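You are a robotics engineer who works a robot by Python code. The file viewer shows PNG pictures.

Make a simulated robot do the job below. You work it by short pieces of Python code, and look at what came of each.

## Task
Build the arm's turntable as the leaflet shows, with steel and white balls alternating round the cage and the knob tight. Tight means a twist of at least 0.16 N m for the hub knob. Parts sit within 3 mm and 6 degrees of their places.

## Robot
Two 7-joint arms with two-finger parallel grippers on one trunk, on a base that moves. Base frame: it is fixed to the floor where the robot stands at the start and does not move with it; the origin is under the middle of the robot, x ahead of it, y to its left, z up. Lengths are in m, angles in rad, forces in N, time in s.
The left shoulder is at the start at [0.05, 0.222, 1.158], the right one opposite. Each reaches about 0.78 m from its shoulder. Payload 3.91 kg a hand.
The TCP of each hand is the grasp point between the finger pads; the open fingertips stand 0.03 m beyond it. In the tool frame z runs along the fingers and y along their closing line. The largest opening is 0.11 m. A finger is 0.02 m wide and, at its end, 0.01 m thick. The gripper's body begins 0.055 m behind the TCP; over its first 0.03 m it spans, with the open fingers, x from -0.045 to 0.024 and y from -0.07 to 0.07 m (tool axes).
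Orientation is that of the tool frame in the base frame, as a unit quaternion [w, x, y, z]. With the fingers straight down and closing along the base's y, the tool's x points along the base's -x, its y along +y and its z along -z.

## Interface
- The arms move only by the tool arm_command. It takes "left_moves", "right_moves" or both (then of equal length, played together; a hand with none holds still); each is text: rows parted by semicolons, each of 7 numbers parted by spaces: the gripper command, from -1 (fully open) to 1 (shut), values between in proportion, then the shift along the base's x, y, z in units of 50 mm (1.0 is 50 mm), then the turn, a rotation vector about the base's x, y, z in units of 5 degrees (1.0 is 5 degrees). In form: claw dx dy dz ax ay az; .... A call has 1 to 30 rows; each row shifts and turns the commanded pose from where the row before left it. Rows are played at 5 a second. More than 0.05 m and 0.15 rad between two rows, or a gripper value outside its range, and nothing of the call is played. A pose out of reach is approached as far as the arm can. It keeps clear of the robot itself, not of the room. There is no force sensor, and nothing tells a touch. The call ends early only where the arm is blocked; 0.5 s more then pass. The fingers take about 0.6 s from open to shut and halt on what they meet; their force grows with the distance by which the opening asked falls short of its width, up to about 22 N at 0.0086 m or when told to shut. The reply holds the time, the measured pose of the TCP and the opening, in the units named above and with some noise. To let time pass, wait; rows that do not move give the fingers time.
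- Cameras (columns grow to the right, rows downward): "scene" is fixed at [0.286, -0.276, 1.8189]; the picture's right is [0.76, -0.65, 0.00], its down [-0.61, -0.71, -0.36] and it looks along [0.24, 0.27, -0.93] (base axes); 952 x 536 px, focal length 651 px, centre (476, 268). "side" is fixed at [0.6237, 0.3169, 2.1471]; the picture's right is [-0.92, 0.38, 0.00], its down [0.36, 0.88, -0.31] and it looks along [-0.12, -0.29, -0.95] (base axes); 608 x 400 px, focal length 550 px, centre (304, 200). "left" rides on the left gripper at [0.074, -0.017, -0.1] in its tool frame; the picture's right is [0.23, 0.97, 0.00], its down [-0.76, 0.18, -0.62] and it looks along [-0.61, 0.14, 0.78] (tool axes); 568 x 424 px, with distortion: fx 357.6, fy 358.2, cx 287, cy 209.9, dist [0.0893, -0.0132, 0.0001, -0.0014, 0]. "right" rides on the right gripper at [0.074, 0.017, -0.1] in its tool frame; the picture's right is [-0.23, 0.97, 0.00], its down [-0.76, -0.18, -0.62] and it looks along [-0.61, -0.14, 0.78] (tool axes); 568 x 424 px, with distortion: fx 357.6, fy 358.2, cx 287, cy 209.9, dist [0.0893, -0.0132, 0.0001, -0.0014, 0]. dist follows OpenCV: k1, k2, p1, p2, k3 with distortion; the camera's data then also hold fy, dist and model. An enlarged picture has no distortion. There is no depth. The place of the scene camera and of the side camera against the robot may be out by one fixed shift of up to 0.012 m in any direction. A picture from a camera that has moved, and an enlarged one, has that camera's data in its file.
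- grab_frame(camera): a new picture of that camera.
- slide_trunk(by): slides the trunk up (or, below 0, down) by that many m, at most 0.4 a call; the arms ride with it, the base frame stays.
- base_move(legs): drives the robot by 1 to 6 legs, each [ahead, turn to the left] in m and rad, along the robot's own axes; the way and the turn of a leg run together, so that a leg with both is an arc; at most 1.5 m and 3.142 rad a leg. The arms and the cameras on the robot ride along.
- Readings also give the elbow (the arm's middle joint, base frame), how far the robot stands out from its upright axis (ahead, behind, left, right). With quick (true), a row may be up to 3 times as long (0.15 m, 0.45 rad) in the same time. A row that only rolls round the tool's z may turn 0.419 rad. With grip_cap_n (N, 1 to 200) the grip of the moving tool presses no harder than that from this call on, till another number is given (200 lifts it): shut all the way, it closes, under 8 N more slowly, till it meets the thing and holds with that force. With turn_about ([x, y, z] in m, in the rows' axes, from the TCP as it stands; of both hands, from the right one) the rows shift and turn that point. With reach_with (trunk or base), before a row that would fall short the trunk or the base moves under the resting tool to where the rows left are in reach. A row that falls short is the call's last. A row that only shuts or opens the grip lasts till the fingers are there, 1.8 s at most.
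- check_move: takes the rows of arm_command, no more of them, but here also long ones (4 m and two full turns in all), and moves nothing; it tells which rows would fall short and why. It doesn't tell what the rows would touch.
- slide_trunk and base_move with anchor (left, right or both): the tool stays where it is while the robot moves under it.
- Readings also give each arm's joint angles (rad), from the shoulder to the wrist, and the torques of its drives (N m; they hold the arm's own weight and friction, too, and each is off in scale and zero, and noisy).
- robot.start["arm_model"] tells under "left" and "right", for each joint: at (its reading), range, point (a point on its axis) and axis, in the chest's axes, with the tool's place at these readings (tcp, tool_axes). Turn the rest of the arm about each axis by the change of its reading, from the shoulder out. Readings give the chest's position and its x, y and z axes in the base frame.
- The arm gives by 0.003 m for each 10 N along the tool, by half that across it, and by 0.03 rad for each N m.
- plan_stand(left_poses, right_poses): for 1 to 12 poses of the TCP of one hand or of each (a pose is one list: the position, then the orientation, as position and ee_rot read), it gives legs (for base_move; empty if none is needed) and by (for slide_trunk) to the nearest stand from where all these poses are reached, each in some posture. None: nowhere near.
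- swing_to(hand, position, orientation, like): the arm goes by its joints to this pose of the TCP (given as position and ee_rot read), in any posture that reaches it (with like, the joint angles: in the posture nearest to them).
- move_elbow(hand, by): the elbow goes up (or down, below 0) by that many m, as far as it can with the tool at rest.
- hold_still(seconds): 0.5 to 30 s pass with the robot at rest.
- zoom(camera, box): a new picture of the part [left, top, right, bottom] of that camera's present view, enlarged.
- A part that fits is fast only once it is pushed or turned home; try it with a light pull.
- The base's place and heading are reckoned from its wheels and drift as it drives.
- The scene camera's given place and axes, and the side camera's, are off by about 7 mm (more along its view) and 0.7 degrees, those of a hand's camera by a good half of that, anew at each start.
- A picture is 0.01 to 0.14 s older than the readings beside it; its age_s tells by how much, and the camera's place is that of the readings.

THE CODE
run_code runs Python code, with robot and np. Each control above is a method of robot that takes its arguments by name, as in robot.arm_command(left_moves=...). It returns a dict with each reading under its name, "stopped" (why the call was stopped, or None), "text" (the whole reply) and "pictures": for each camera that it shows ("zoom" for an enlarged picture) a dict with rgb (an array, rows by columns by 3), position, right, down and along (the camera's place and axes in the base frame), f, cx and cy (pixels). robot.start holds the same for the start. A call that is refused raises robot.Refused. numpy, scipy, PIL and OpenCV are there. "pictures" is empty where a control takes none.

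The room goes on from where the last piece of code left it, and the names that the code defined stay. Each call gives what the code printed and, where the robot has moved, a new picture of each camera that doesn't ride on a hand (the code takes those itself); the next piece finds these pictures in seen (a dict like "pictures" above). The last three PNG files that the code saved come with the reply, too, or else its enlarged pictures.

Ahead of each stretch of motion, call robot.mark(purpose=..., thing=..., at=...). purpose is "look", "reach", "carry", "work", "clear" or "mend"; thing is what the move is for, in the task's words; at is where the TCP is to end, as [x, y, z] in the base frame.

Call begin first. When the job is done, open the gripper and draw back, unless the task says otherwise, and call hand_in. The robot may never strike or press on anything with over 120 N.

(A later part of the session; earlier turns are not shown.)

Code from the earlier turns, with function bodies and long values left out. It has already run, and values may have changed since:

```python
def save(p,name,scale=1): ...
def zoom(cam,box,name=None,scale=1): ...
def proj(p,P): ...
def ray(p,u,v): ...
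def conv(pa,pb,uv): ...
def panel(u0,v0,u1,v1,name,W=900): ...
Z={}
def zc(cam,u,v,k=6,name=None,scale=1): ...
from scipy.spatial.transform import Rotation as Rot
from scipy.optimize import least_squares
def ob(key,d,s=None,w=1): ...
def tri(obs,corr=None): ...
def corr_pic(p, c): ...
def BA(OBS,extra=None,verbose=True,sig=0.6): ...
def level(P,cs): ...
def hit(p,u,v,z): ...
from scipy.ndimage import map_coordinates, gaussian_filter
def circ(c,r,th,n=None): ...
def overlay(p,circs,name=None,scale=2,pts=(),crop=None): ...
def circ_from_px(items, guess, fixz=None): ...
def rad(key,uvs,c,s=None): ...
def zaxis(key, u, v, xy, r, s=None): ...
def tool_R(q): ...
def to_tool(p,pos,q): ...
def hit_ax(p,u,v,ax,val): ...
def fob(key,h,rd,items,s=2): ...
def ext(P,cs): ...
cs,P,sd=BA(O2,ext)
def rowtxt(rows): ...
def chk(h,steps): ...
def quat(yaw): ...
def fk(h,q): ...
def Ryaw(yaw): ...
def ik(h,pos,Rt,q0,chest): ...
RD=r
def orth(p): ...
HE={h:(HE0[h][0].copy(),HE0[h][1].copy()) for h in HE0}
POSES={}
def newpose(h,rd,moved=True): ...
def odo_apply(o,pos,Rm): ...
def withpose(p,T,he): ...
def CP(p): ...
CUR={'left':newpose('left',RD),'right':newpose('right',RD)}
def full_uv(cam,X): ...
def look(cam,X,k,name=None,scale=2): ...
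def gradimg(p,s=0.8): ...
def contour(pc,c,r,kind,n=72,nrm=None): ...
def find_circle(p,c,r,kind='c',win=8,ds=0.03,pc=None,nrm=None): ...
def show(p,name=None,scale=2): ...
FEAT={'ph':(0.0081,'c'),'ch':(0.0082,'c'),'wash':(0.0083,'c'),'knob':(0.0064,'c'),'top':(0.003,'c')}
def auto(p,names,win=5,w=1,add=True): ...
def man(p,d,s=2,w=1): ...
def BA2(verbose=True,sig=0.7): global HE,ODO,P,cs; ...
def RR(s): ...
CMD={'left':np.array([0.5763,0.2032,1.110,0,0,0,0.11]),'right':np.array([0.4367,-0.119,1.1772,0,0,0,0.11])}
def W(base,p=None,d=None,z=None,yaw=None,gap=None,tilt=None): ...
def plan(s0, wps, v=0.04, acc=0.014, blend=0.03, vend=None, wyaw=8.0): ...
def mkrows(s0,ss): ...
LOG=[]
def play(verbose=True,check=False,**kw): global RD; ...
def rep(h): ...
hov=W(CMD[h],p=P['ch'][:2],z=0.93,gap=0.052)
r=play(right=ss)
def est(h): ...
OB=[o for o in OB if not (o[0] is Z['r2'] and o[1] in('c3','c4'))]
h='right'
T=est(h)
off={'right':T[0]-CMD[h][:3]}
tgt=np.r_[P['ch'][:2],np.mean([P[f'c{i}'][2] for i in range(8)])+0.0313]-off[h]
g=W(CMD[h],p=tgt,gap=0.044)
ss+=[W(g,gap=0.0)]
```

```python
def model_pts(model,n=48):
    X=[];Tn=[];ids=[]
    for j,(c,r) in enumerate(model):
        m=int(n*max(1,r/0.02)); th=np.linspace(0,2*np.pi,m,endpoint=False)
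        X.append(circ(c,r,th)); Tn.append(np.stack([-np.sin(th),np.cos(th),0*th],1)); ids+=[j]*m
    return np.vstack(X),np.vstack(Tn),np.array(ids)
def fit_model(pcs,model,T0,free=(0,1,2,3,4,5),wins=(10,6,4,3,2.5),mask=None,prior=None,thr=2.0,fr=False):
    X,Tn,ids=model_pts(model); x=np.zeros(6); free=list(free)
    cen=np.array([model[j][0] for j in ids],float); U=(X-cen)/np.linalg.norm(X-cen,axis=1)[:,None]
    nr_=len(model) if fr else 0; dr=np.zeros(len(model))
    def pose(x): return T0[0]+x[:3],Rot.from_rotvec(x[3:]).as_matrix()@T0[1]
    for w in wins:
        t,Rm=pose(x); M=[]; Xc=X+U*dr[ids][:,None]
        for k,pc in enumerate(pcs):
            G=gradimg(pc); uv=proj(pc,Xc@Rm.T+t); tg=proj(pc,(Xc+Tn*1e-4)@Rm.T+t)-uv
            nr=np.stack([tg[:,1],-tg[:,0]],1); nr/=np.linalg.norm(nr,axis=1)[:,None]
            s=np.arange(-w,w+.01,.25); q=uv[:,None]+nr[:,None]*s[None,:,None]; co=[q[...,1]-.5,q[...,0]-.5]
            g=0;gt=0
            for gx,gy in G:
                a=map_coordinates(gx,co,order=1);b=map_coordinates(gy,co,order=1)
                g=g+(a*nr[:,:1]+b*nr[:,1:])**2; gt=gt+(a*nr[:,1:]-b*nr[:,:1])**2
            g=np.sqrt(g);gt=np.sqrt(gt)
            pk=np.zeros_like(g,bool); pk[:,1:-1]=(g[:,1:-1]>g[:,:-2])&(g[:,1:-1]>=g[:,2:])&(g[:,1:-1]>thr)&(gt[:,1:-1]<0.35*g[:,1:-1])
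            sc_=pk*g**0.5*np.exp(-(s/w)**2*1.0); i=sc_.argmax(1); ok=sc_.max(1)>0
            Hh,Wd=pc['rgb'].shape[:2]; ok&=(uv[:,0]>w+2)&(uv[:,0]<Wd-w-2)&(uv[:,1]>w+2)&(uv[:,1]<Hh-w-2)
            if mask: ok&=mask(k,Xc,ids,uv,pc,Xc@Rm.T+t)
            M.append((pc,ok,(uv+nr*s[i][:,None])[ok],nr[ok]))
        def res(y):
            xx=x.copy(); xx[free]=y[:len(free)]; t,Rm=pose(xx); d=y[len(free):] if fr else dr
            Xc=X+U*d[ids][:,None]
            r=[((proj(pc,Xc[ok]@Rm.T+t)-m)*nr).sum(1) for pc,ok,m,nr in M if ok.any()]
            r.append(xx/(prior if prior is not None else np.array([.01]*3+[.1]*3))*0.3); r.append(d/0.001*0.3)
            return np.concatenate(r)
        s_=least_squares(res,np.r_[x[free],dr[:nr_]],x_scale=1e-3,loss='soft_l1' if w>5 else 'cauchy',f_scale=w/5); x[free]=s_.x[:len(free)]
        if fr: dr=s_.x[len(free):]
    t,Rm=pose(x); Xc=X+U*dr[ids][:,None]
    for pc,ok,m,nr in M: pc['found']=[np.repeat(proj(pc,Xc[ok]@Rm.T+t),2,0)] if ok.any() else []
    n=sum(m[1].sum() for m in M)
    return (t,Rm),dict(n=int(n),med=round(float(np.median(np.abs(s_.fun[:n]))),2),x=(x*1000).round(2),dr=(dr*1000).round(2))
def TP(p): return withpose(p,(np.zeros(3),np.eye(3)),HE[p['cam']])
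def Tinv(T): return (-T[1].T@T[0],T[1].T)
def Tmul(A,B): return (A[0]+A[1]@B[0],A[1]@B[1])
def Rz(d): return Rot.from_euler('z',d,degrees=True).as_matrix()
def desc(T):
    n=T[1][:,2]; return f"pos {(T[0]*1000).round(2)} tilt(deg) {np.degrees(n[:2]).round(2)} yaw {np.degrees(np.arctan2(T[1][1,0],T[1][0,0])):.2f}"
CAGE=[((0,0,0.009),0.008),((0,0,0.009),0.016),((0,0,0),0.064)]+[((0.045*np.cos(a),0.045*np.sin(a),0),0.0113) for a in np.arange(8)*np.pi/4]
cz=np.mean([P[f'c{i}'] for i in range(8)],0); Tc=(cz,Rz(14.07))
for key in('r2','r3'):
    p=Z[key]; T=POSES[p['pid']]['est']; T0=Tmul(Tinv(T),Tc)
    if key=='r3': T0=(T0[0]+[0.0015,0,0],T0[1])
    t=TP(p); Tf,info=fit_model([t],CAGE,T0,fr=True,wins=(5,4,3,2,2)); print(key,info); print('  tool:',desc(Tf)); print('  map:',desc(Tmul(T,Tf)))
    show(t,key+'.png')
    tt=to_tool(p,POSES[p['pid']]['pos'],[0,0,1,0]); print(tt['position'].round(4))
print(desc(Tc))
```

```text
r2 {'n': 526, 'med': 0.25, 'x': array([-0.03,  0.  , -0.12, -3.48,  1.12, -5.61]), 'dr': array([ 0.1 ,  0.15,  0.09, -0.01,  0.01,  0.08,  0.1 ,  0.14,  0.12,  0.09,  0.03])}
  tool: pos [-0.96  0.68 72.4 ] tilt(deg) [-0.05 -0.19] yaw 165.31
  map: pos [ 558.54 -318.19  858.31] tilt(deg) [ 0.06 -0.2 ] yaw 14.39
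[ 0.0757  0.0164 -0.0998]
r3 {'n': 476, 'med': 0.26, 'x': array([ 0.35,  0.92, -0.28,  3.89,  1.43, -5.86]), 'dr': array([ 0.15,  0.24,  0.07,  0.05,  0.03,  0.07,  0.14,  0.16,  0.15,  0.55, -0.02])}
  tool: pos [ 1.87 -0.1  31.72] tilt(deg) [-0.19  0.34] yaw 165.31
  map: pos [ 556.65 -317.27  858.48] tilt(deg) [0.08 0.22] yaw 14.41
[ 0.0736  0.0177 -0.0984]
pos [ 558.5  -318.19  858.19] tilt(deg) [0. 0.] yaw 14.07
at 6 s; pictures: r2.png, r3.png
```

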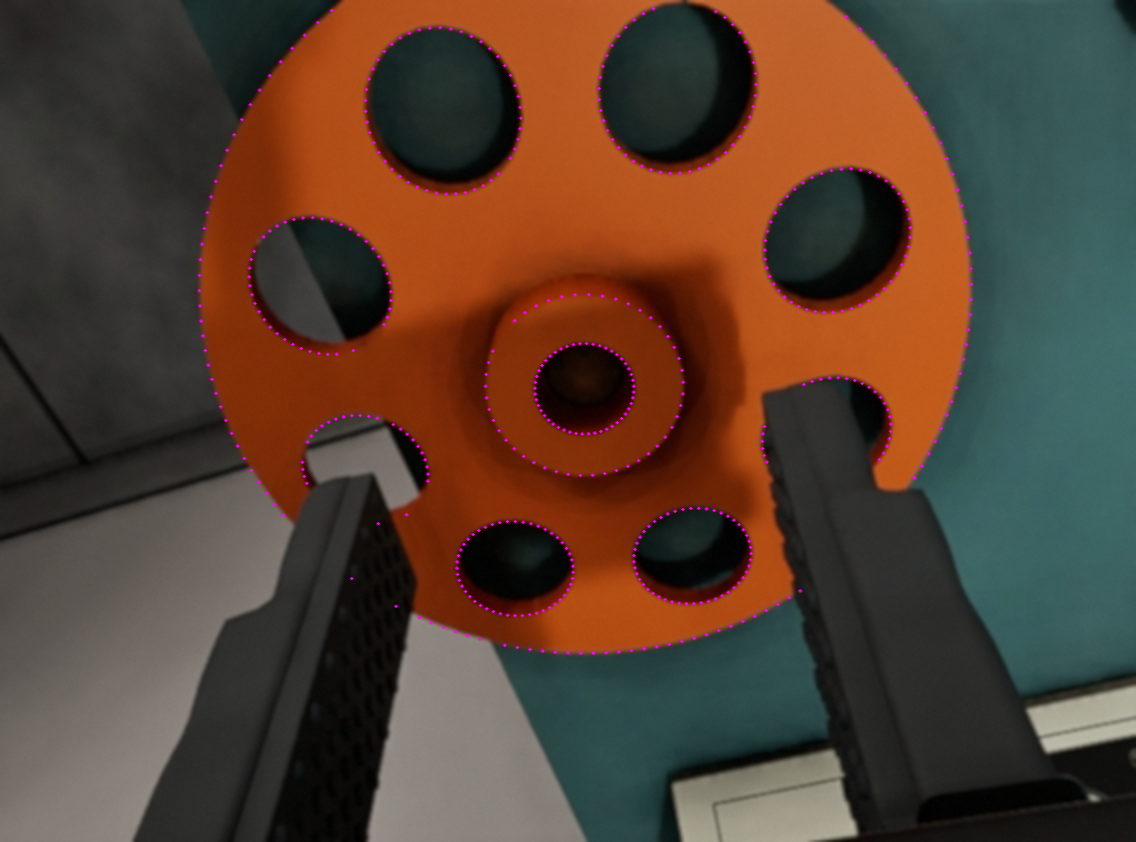

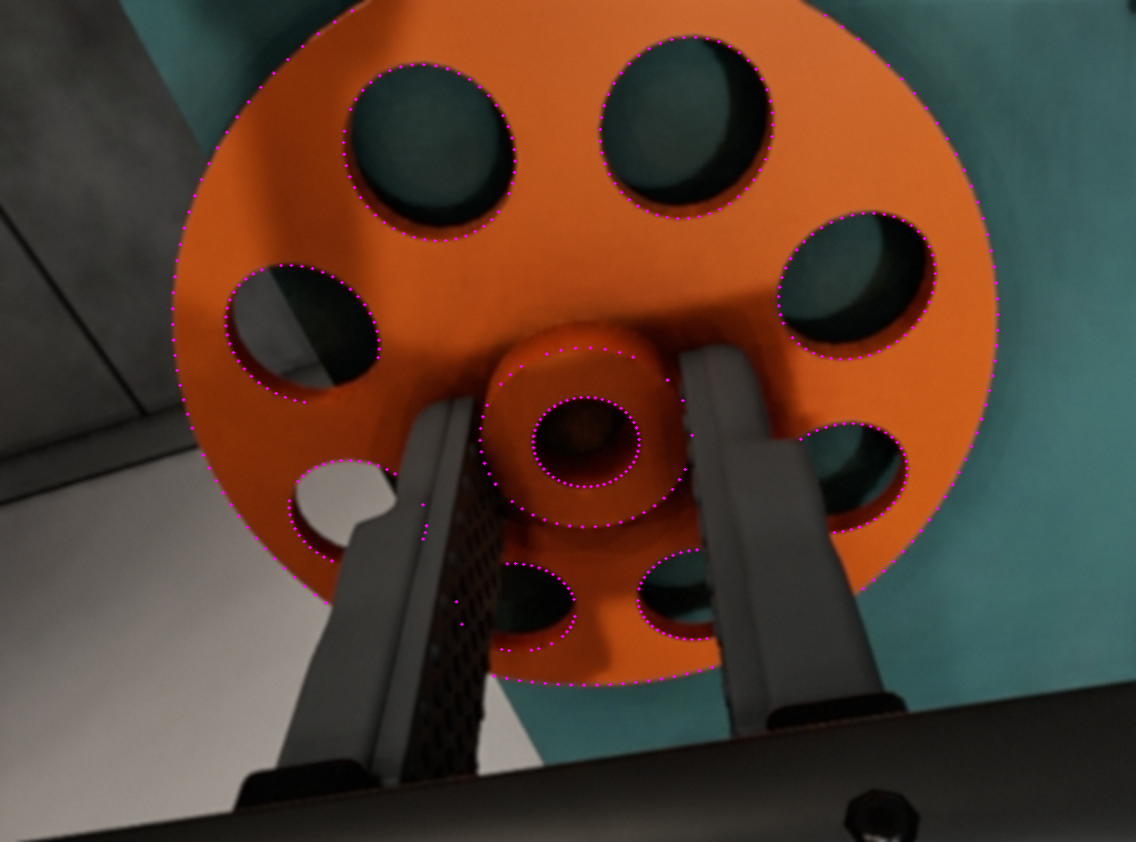

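```python
NOM={'left':np.array([0.074,-0.017,-0.1]),'right':np.array([0.074,0.017,-0.1])}
NOMR={'left':np.array([[0.2272,0.9738,0],[-0.7618,0.1777,-0.623],[-0.6067,0.1415,0.7822]]).T,'right':np.array([[-0.2272,0.9738,0],[-0.7618,-0.1777,-0.623],[-0.6067,-0.1415,0.7822]]).T}
def campose(p):
    h=p['cam']; Rm=orth(p)@NOMR[h].T; return p['position']-Rm@NOM[h],Rm
def fkpose(h,rd):
    p,Rm,_=fk(h,rd[h+'_joint angles']); A=np.array(rd['chest axes']).T
    return np.array(rd['chest position'])+A@p,A@Rm
def rv(Rm,s): return (Rot.from_matrix(Rm@RR(s).T).as_rotvec()*1000).round(1)
for key,(cmd,rd) in zip(('r2','r3'),LOG):
    s=cmd['right']; a=campose(Z[key]); b=fkpose('right',rd)
    print('read',((rd['right_position']-s[:3])*1000).round(1),'cam',((a[0]-s[:3])*1000).round(1),rv(a[1],s),'fk',((b[0]-s[:3])*1000).round(1),rv(b[1],s))
    t=TP(Z[key]); T=POSES[Z[key]['pid']]['est']; T0=Tmul(Tinv(T),Tc)
    if key=='r3': T0=(T0[0]+[0.0015,0,0],T0[1])
    Tf,info=fit_model([t],CAGE,T0,fr=True,wins=(5,4,3,2,2)); Tv=Tmul((Tc[0],Rz(14.4)),Tinv(Tf)); print('   vis',((Tv[0]-s[:3])*1000).round(1),rv(Tv[1],s))
a=look('side',cz,6); b=look('scene',cz,6)
pa,pb=CP(a),CP(b)
Tf,info=fit_model([pa,pb],CAGE[2:],Tc,wins=(6,4,3,2)); print(desc(Tf),info)
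Tf,info=fit_model([CP(Z['s_pl']),CP(Z['d_pl'])],CAGE[2:],Tc,wins=(6,4,3,2)); print(desc(Tf),info)
show(pa,'a.png');show(pb,'b.png',1.5)
```

```text
read [ 0.7 -1.   0.9] cam [-1.1 -2.1  0.7] [-0.5  0.2 -5.9] fk [-0.5 -1.6  0.6] [-2.3 -0.8 -6.4]
   vis [-0.6 -0.3  0.6] [-3.4 -0.9 -5.1]
read [0.1 0.1 1.4] cam [0.7 0.2 0.1] [-2.  -2.8 -4.9] fk [1.5 0.2 1. ] [-1.1 -2.  -6.2]
   vis [ 1.1 -0.6  1.1] [ 5.9 -3.4 -5.1]
pos [ 558.72 -316.5   857.68] tilt(deg) [0.23 0.48] yaw 14.29 {'n': 640, 'med': 0.47, 'x': array([ 0.21,  1.7 , -0.51, -8.42,  4.1 ,  3.87]), 'dr': array([0., 0., 0., 0., 0., 0., 0., 0., 0.])}
pos [ 558.64 -318.26  857.84] tilt(deg) [-0.1  -0.01] yaw 14.34 {'n': 1066, 'med': 0.25, 'x': array([ 0.13, -0.07, -0.35,  0.19, -1.77,  4.66]), 'dr': array([0., 0., 0., 0., 0., 0., 0., 0., 0.])}
at 6 s; pictures: a.png, b.png
```

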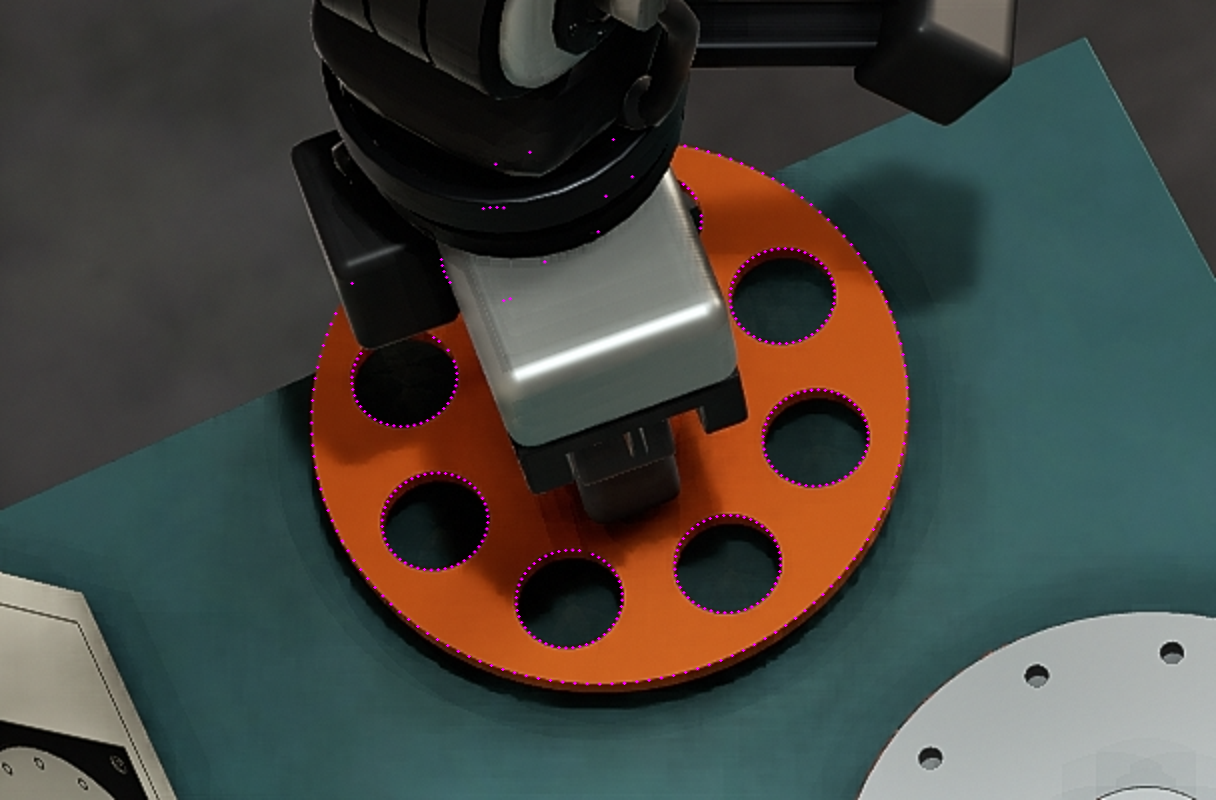

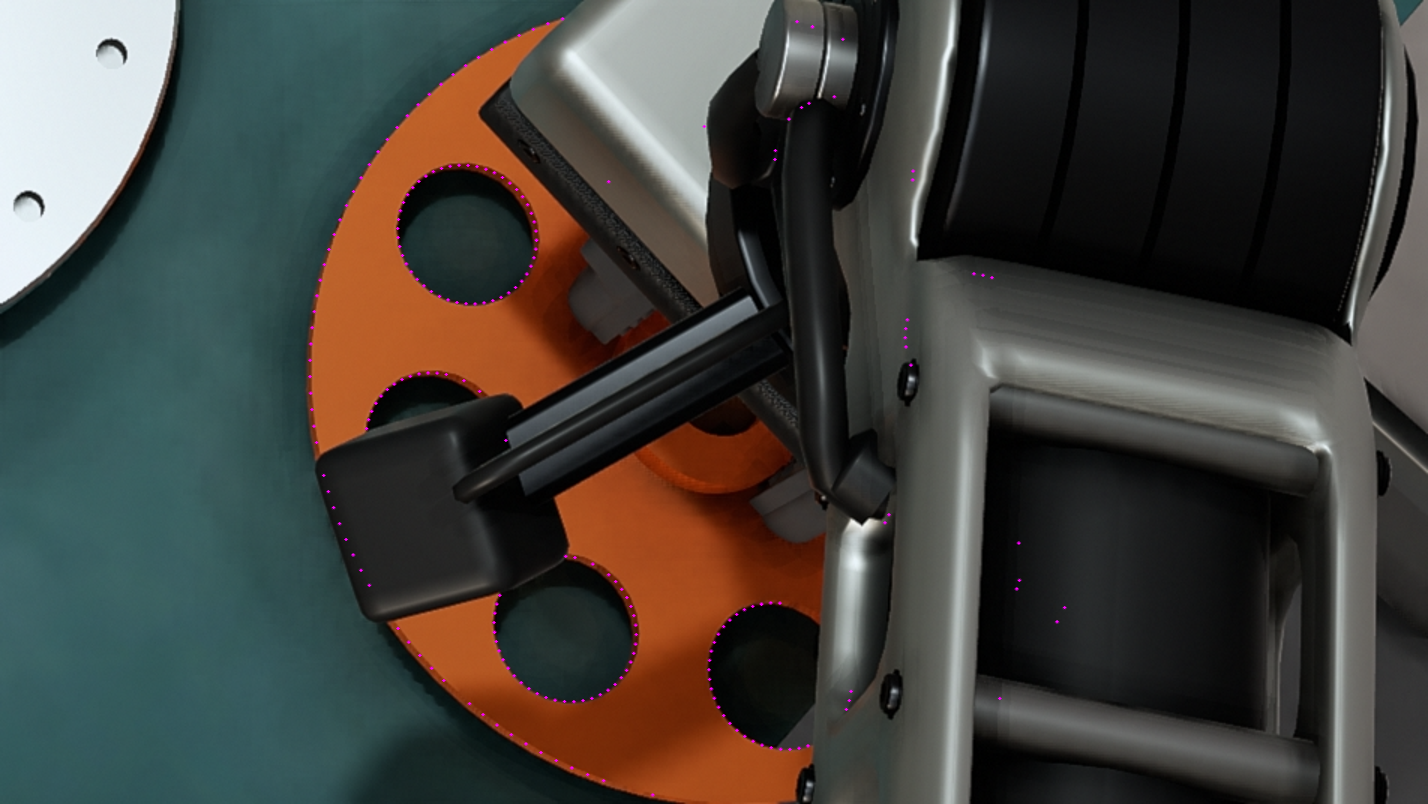

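```python
BY=np.degrees((np.arctan2(*(P['B']-P['A'])[1::-1])+np.arctan2(*(P['C']-P['D'])[1::-1]))/2); print('base yaw',BY)
h='right'; inh=np.array([0.00187,-0.0001,0.0317]); yaw=BY-14.35
tgt=np.r_[P['top'][:2],0.919]-Ryaw(yaw)@inh
s0=CMD[h]; hov=W(s0,p=tgt,yaw=yaw)
ss=plan(s0,[W(s0,z=0.915),W(s0,z=0.965),W(hov,z=0.965),hov],v=[0.012,0.03,0.04,0.02],blend=[0.003,0.03,0.02])
print(len(ss),play(right=ss,check=True))
robot.mark(purpose='carry',thing='cage',at=[float(tgt[0]),float(tgt[1]),0.893])
play(right=ss)
Z['r4']=look('right',np.r_[P['top'][:2],0.9]-[0.02,0,0],1.05,'c.png')
a=look('side',np.r_[P['top'][:2],0.9],4.5,'a.png'); b=look('scene',np.r_[P['top'][:2],0.9],4.2,'b.png',1.5)
```

```text
base yaw 4.535810274147762
15 every row is in reach
t=9.8 right cmd [ 0.5266  0.0056  0.9507 -9.8142  0.      0.      0.    ] err mm [0.2 0.4 0.4] mrad [-2.  0. -5.] gap 0.0308 
   q [1.552, 0.239, -1.609, 1.646, -1.593, 1.529, -1.56] tq [14.05, 0.03, 6.45, -0.02, 0.01, 0.11, -0.02] chest [0.1157, 0.0005, 1.16]
at 10 s; pictures: scene, side, c.png, a.png, b.png
```

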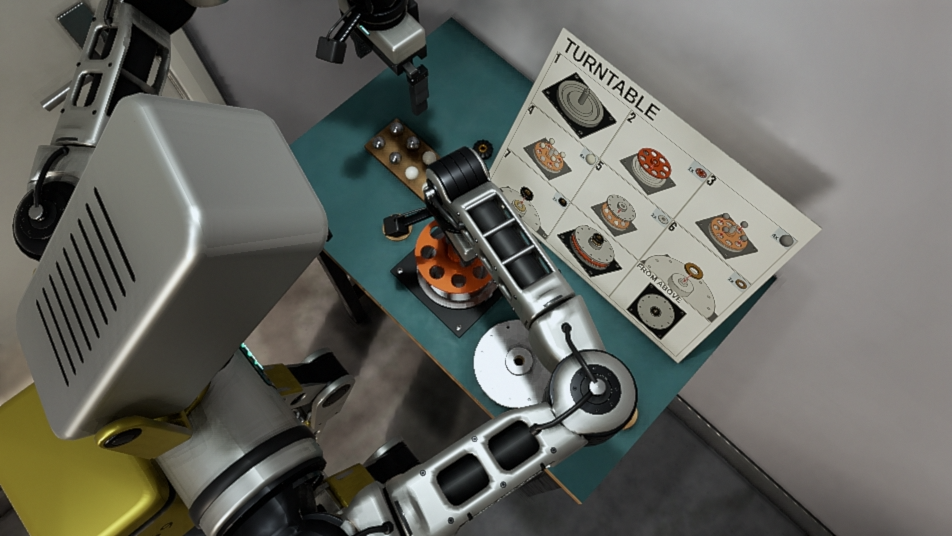

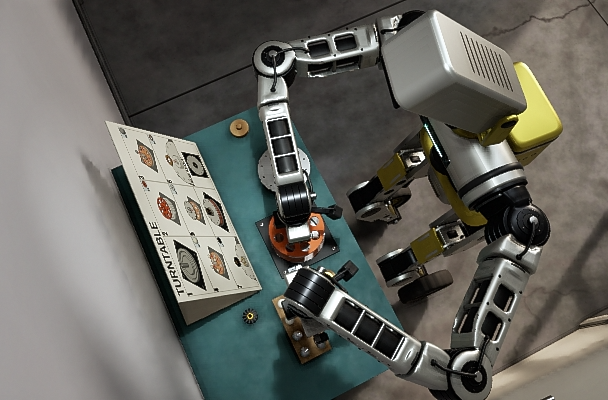

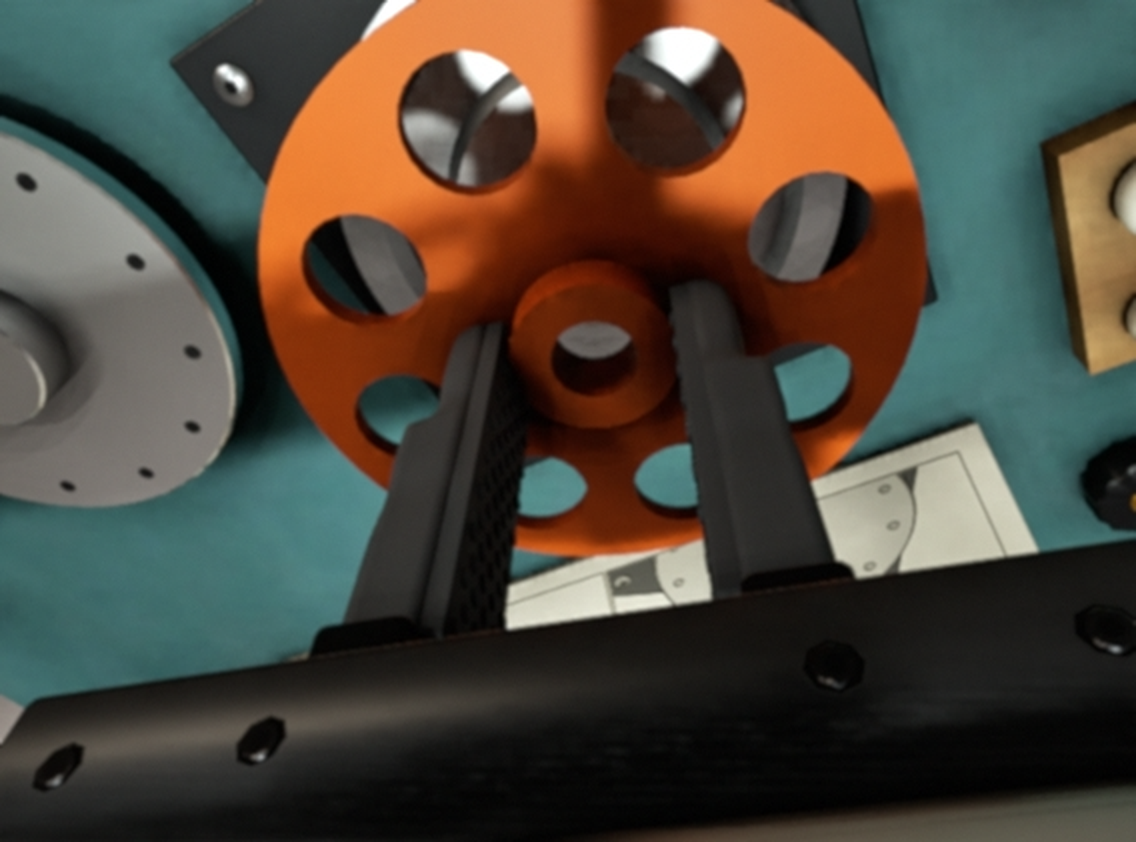

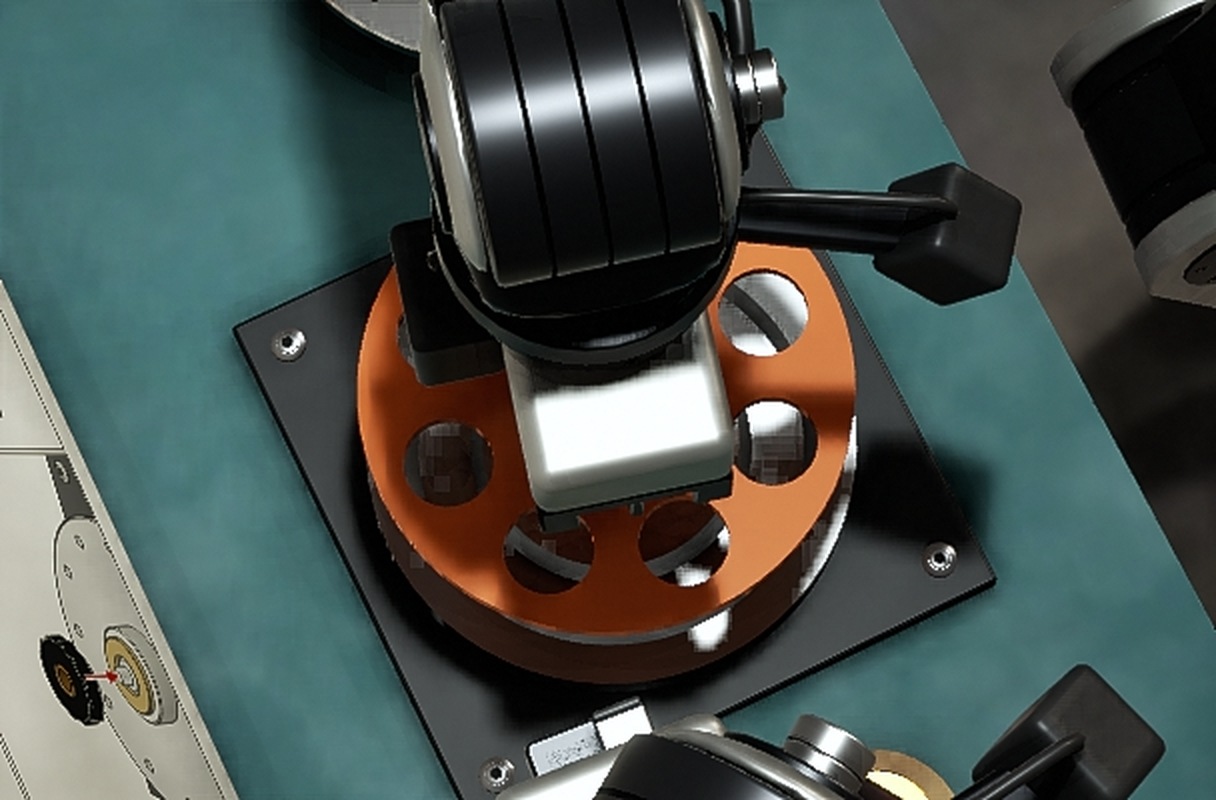

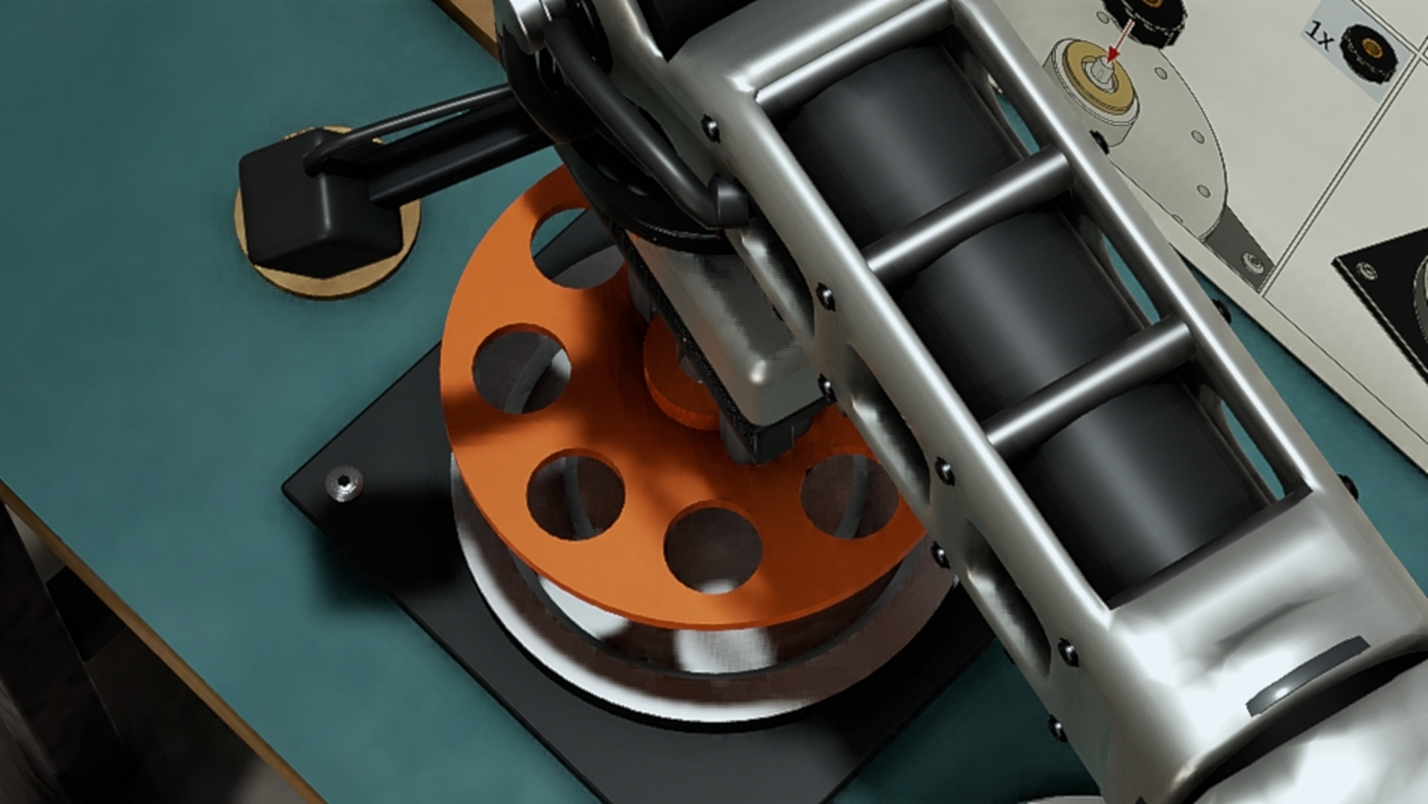

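```python
CAGE=[((0,0,0.009),0.0081),((0,0,0.009),0.0162),((0,0,0),0.06408)]+[((0.045*np.cos(a_),0.045*np.sin(a_),0),0.0114) for a_ in np.arange(8)*np.pi/4]
t=TP(Z['r4']); Tin,info=fit_model([t],CAGE,Tf if False else (np.array([0.00187,-0.0001,0.0317]),Rz(165.3)@np.diag([1,-1,-1.])),wins=(4,3,2,2)); print('in hand',desc(Tin),info)
pa,pb=CP(a),CP(b)
Tw,info=fit_model([pa,pb],CAGE[2:],(np.r_[P['top'][:2],0.9195],Rz(BY)),wins=(6,4,3,2)); print('fixed',desc(Tw),info['n'],info['med'])
Tk=fkpose('right',RD); print('fk',desc(Tmul(Tk,Tin)))
# spindle axis from race circles in the same fixed cameras
RACE=[((0,0,0),0.0662),((0,0,0),0.0346),((0,0,0),0.0554),((0,0,0.0501),0.003)]
Tr,info=fit_model([CP(Z['s_base']),CP(Z['d_base'])],RACE,(P['top']-[0,0,0.0501],np.eye(3)),free=(0,1,2),wins=(3,2,2),fr=True); print('race',desc(Tr),info, P['top'])
show(pa,'a.png');show(pb,'b.png',1.5)
```

```text
in hand pos [ 1.87 -0.06 31.82] tilt(deg) [-0.26  0.63] yaw 165.40 {'n': 442, 'med': 0.5, 'x': array([-0.  ,  0.04,  0.12, 11.04,  4.61,  1.63]), 'dr': array([0., 0., 0., 0., 0., 0., 0., 0., 0., 0., 0.])}
fixed pos [525.64   7.24 917.66] tilt(deg) [0.58 0.24] yaw 4.67 679 0.42
fk pos [524.22   7.62 919.56] tilt(deg) [0.33 0.55] yaw 4.55
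race pos [524.73   5.87 855.83] tilt(deg) [0. 0.] yaw 0.00 {'n': 837, 'med': 0.25, 'x': array([-0.02,  0.04, -0.55,  0.  ,  0.  ,  0.  ]), 'dr': array([-0.02,  0.1 , -0.14, -0.  ])} [0.52474814 0.0058251  0.90648056]
at 10 s; pictures: a.png, b.png
```

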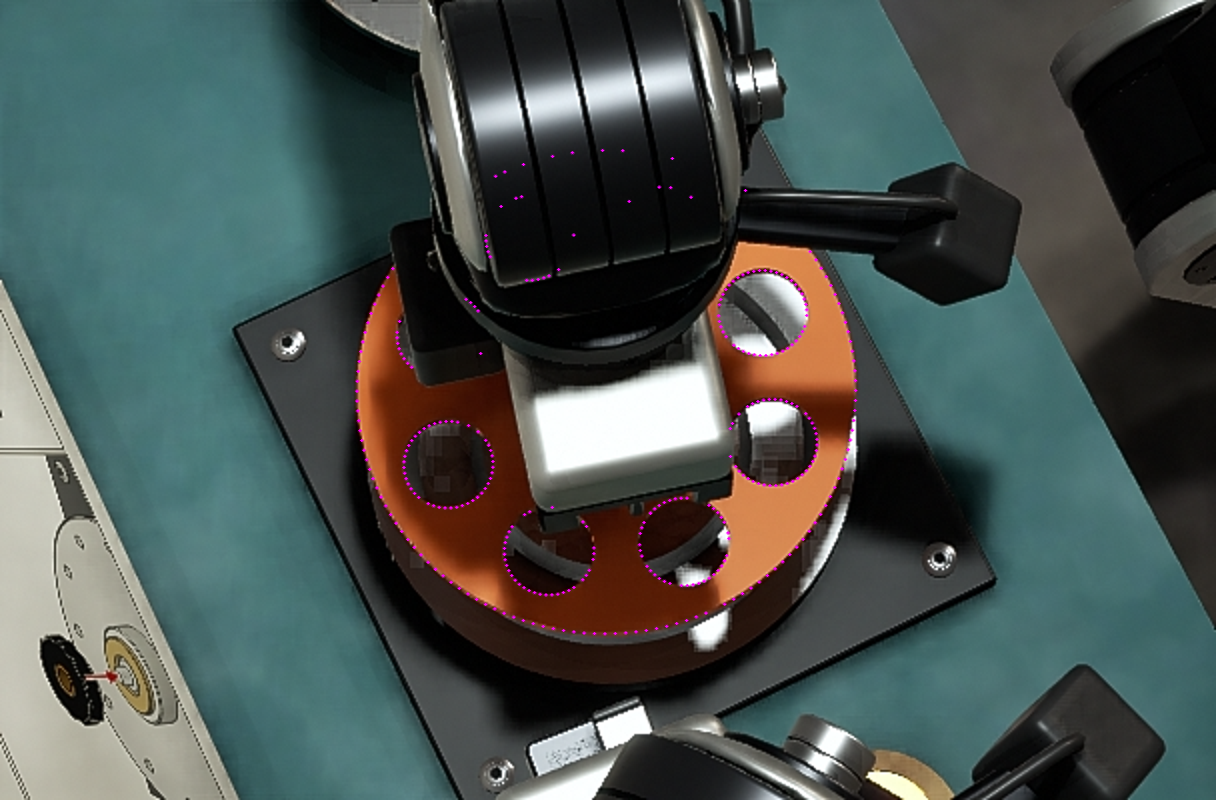

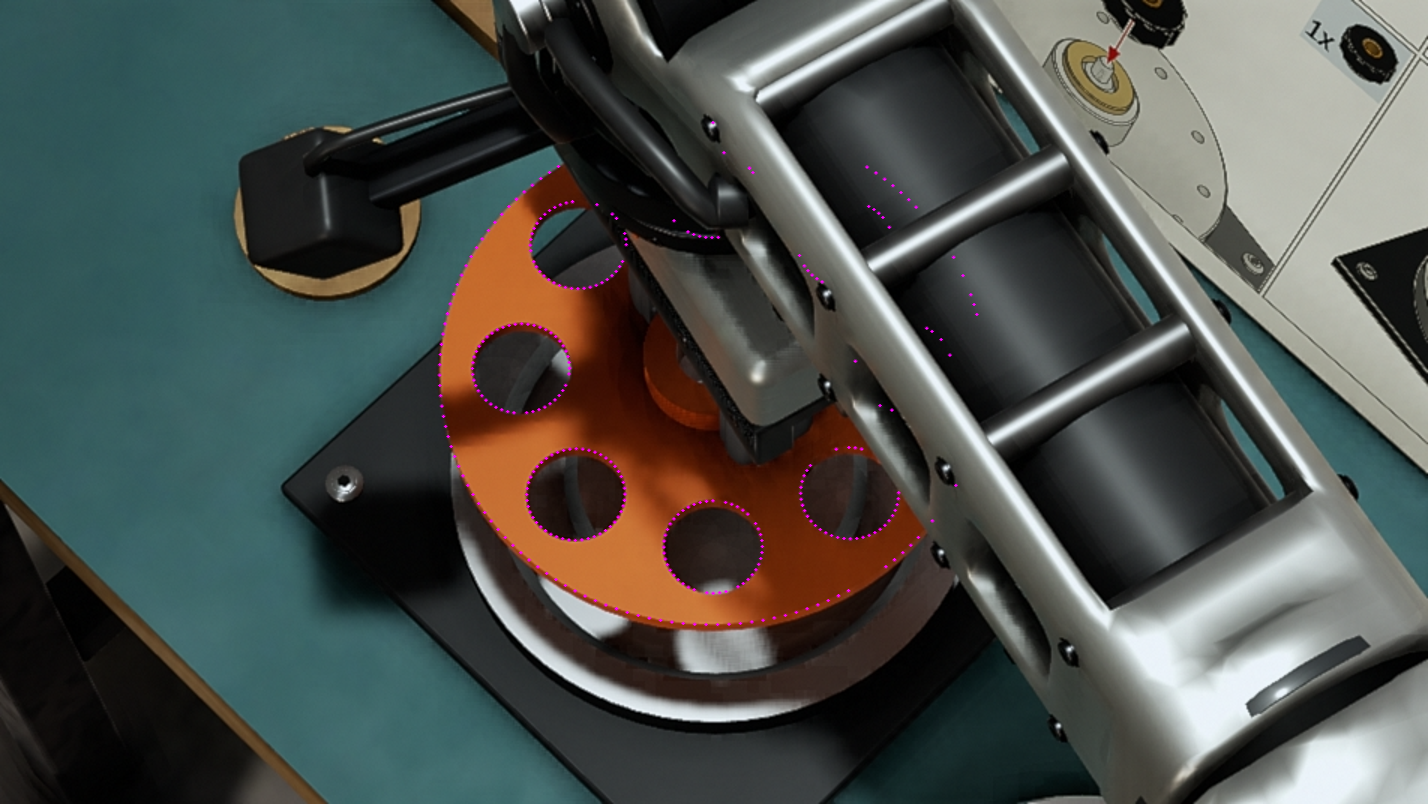

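```python
s0=CMD['right']; g=W(s0,d=[-0.0006,-0.0014,-0.0145],tilt=[0.3,-0.4])
play(right=plan(s0,[g],v=0.01))
def occl_mask(outer_ids):
    def m(k,Xc,ids,uv,pc,Xw,cen=None):
        ok=np.ones(len(ids),bool)
        for j in np.unique(ids):
            s=ids==j; c=Xw[s].mean(0); u=Xw[s]-c; u/=np.linalg.norm(u,axis=1)[:,None]; v=pc['position']-Xw[s]; v/=np.linalg.norm(v,axis=1)[:,None]
            d=(u*v).sum(1); ok[s]=(d<0.03) if j in outer_ids else (d>-0.03)
        return ok
    return m
Z['r5']=look('right',np.r_[P['top'][:2],0.91],3,'c.png')
a=look('side',np.r_[P['top'][:2],0.9],6); b=look('scene',np.r_[P['top'][:2],0.9],5.5)
pa,pb=CP(a),CP(b)
Tw,info=fit_model([pa,pb],CAGE[2:],(np.r_[P['top'][:2],0.904],Rz(BY)),wins=(8,5,3,2),mask=occl_mask([0])); print('fixed',desc(Tw),info['n'],info['med'])
Tk=fkpose('right',RD); print('fk',desc(Tmul(Tk,Tin)))
show(pa,'a.png');show(pb,'b.png',1.5)
```

```text
t=10.5 right cmd [ 0.526   0.0042  0.9362 -9.8142  0.3    -0.4     0.    ] err mm [ 0.3 -0.3  0.6] mrad [ 0.  2. -3.] gap 0.0308 
   q [1.527, 0.253, -1.628, 1.663, -1.623, 1.501, -1.553] tq [14.29, -0.26, 6.46, 0.29, -0.1, 0.06, 0.03] chest [0.1157, 0.0005, 1.16]
fixed pos [523.72   4.8  903.64] tilt(deg) [-0.46 -0.16] yaw 4.64 343 0.28
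fk pos [522.53   4.47 904.78] tilt(deg) [0.12 0.29] yaw 4.45
at 11 s; pictures: scene, side, c.png, a.png, b.png
```

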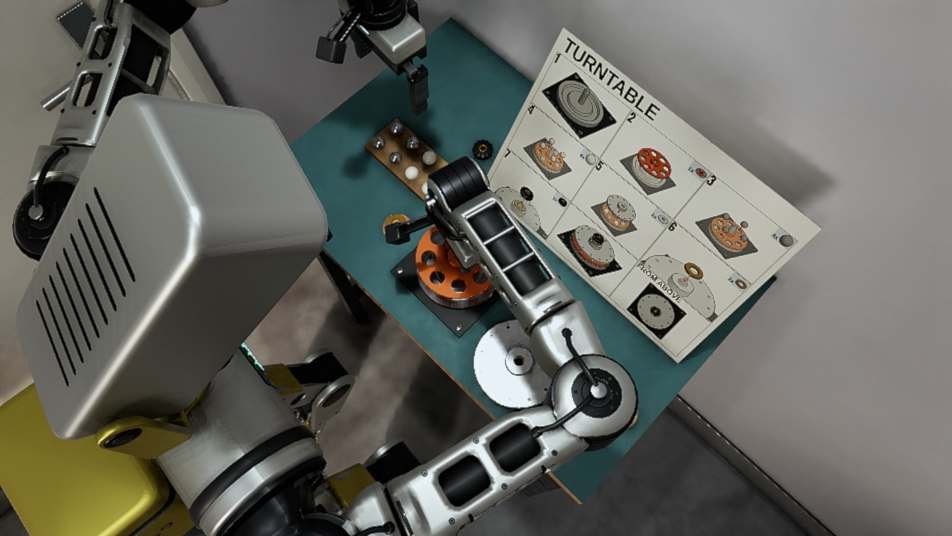

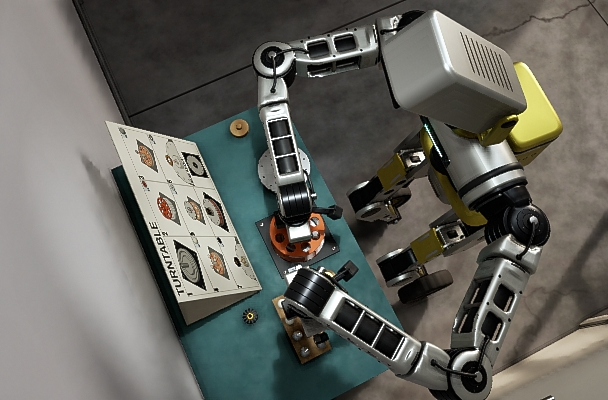

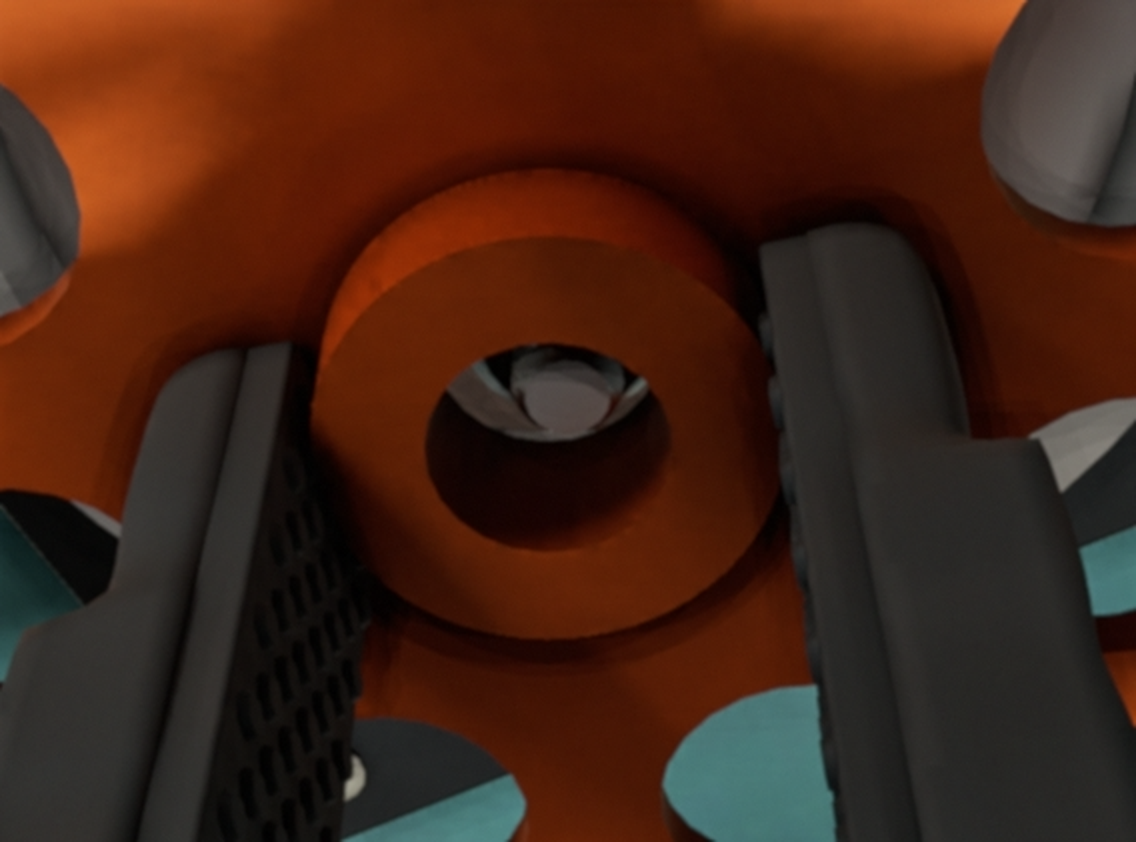

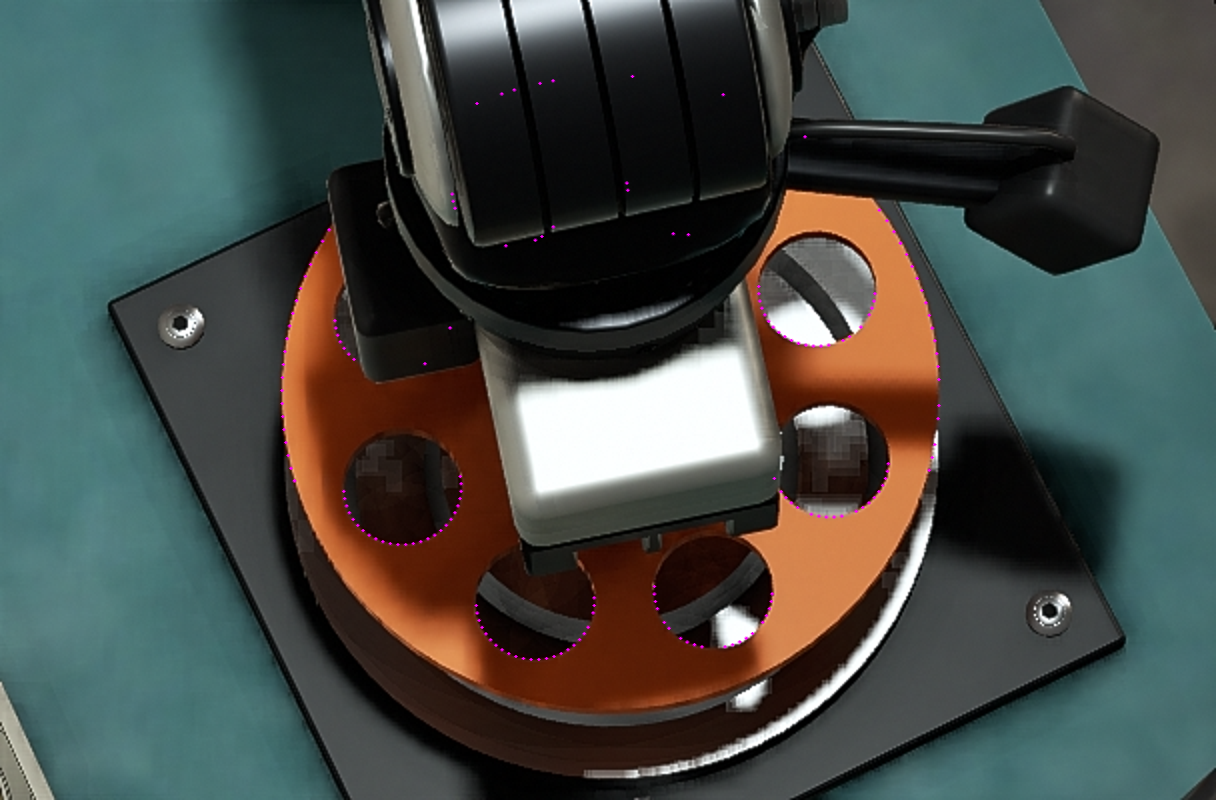

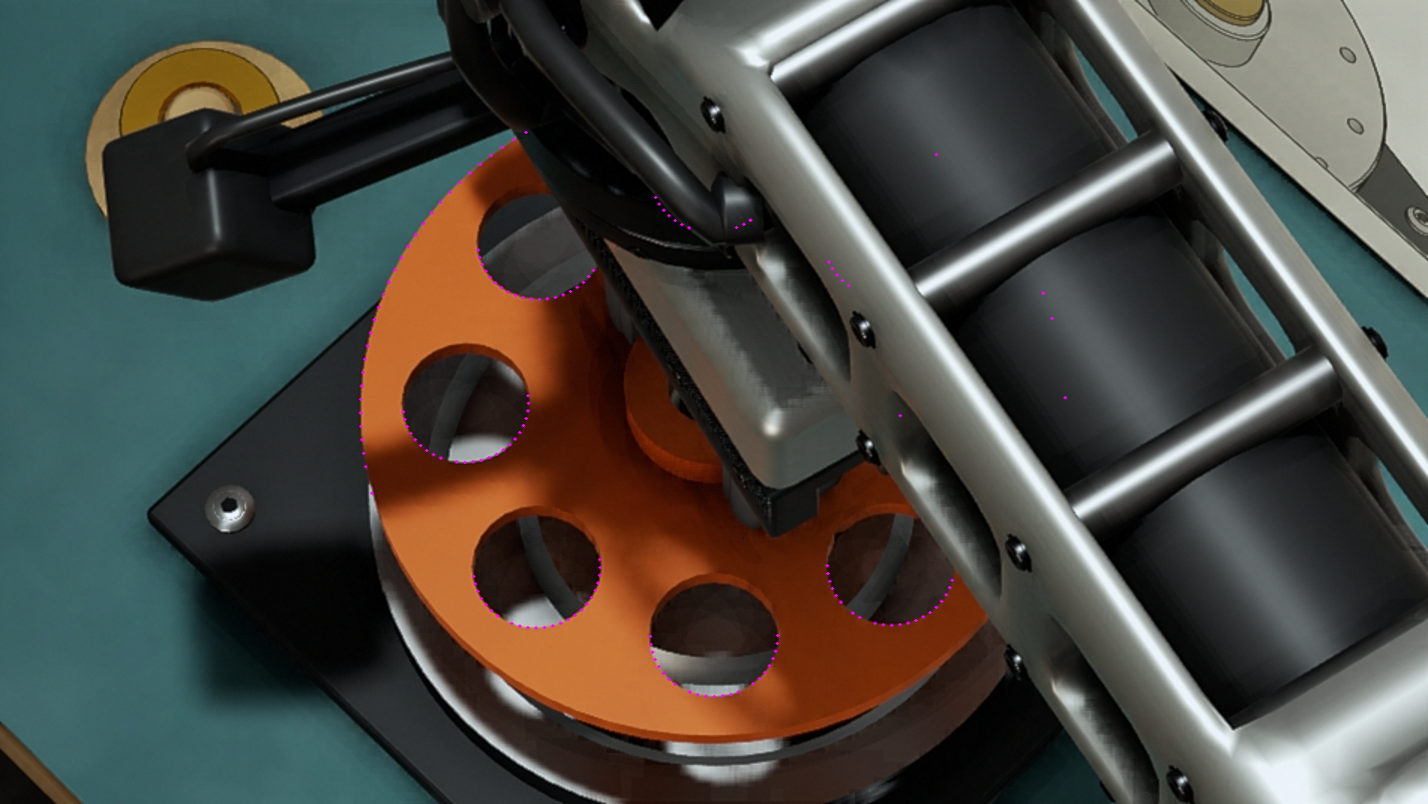

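```python
t=TP(Z['r5']); Ti=Tinv(Tin)
tc=dict(t); tc['position']=Ti[0]+Ti[1]@t['position']
for k in('right','down','along'): tc[k]=Ti[1]@t[k]
def zcyl(pc,u,v,xy,r):
    d=ray(pc,u,v); o=pc['position']; a=d[:2]@d[:2]; b=2*d[:2]@(o[:2]-xy); c=(o[:2]-xy)@(o[:2]-xy)-r*r; D=max(b*b-4*a*c,0)
    return [round(float(o[2]+d[2]*(-b+sg*np.sqrt(D))/2/a),4) for sg in(-1,1)]
print('bore top far',zcyl(tc,274,549/2,np.zeros(2),0.0081),'bottom far',zcyl(tc,274,441/2,np.zeros(2),0.0081),'stud in cage',hit_ax(tc,567/2,398/2,2,0.9060-0.9038))
s0=CMD['right']; g1=W(s0,d=[0.0008,0.0009,-0.002]); g2=W(g1,d=[0,0,-0.012])
play(right=plan(s0,[g1,g2],v=0.004,blend=0.0005))
Tk=fkpose('right',RD); print('fk',desc(Tmul(Tk,Tin)))
Z['r6']=look('right',np.r_[P['top'][:2],0.9],2,'c.png')
```

```text
bore top far [0.0321, 0.0094] bottom far [0.0208, -0.0044] stud in cage [0.00084159 0.00097696 0.0022    ]
t=11.7 right cmd [ 0.5268  0.0051  0.9222 -9.8142  0.3    -0.4     0.    ] err mm [-0.7 -0.5 -0.5] mrad [ 0.  2. -3.] gap 0.0308 
   q [1.504, 0.246, -1.646, 1.651, -1.646, 1.48, -1.559] tq [14.25, -0.69, 6.18, 0.21, -0.04, 0.09, 0.01] chest [0.1157, 0.0005, 1.16]
fk pos [522.86   5.68 890.96] tilt(deg) [0.15 0.33] yaw 4.67
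at 12 s; pictures: scene, side, c.png
```

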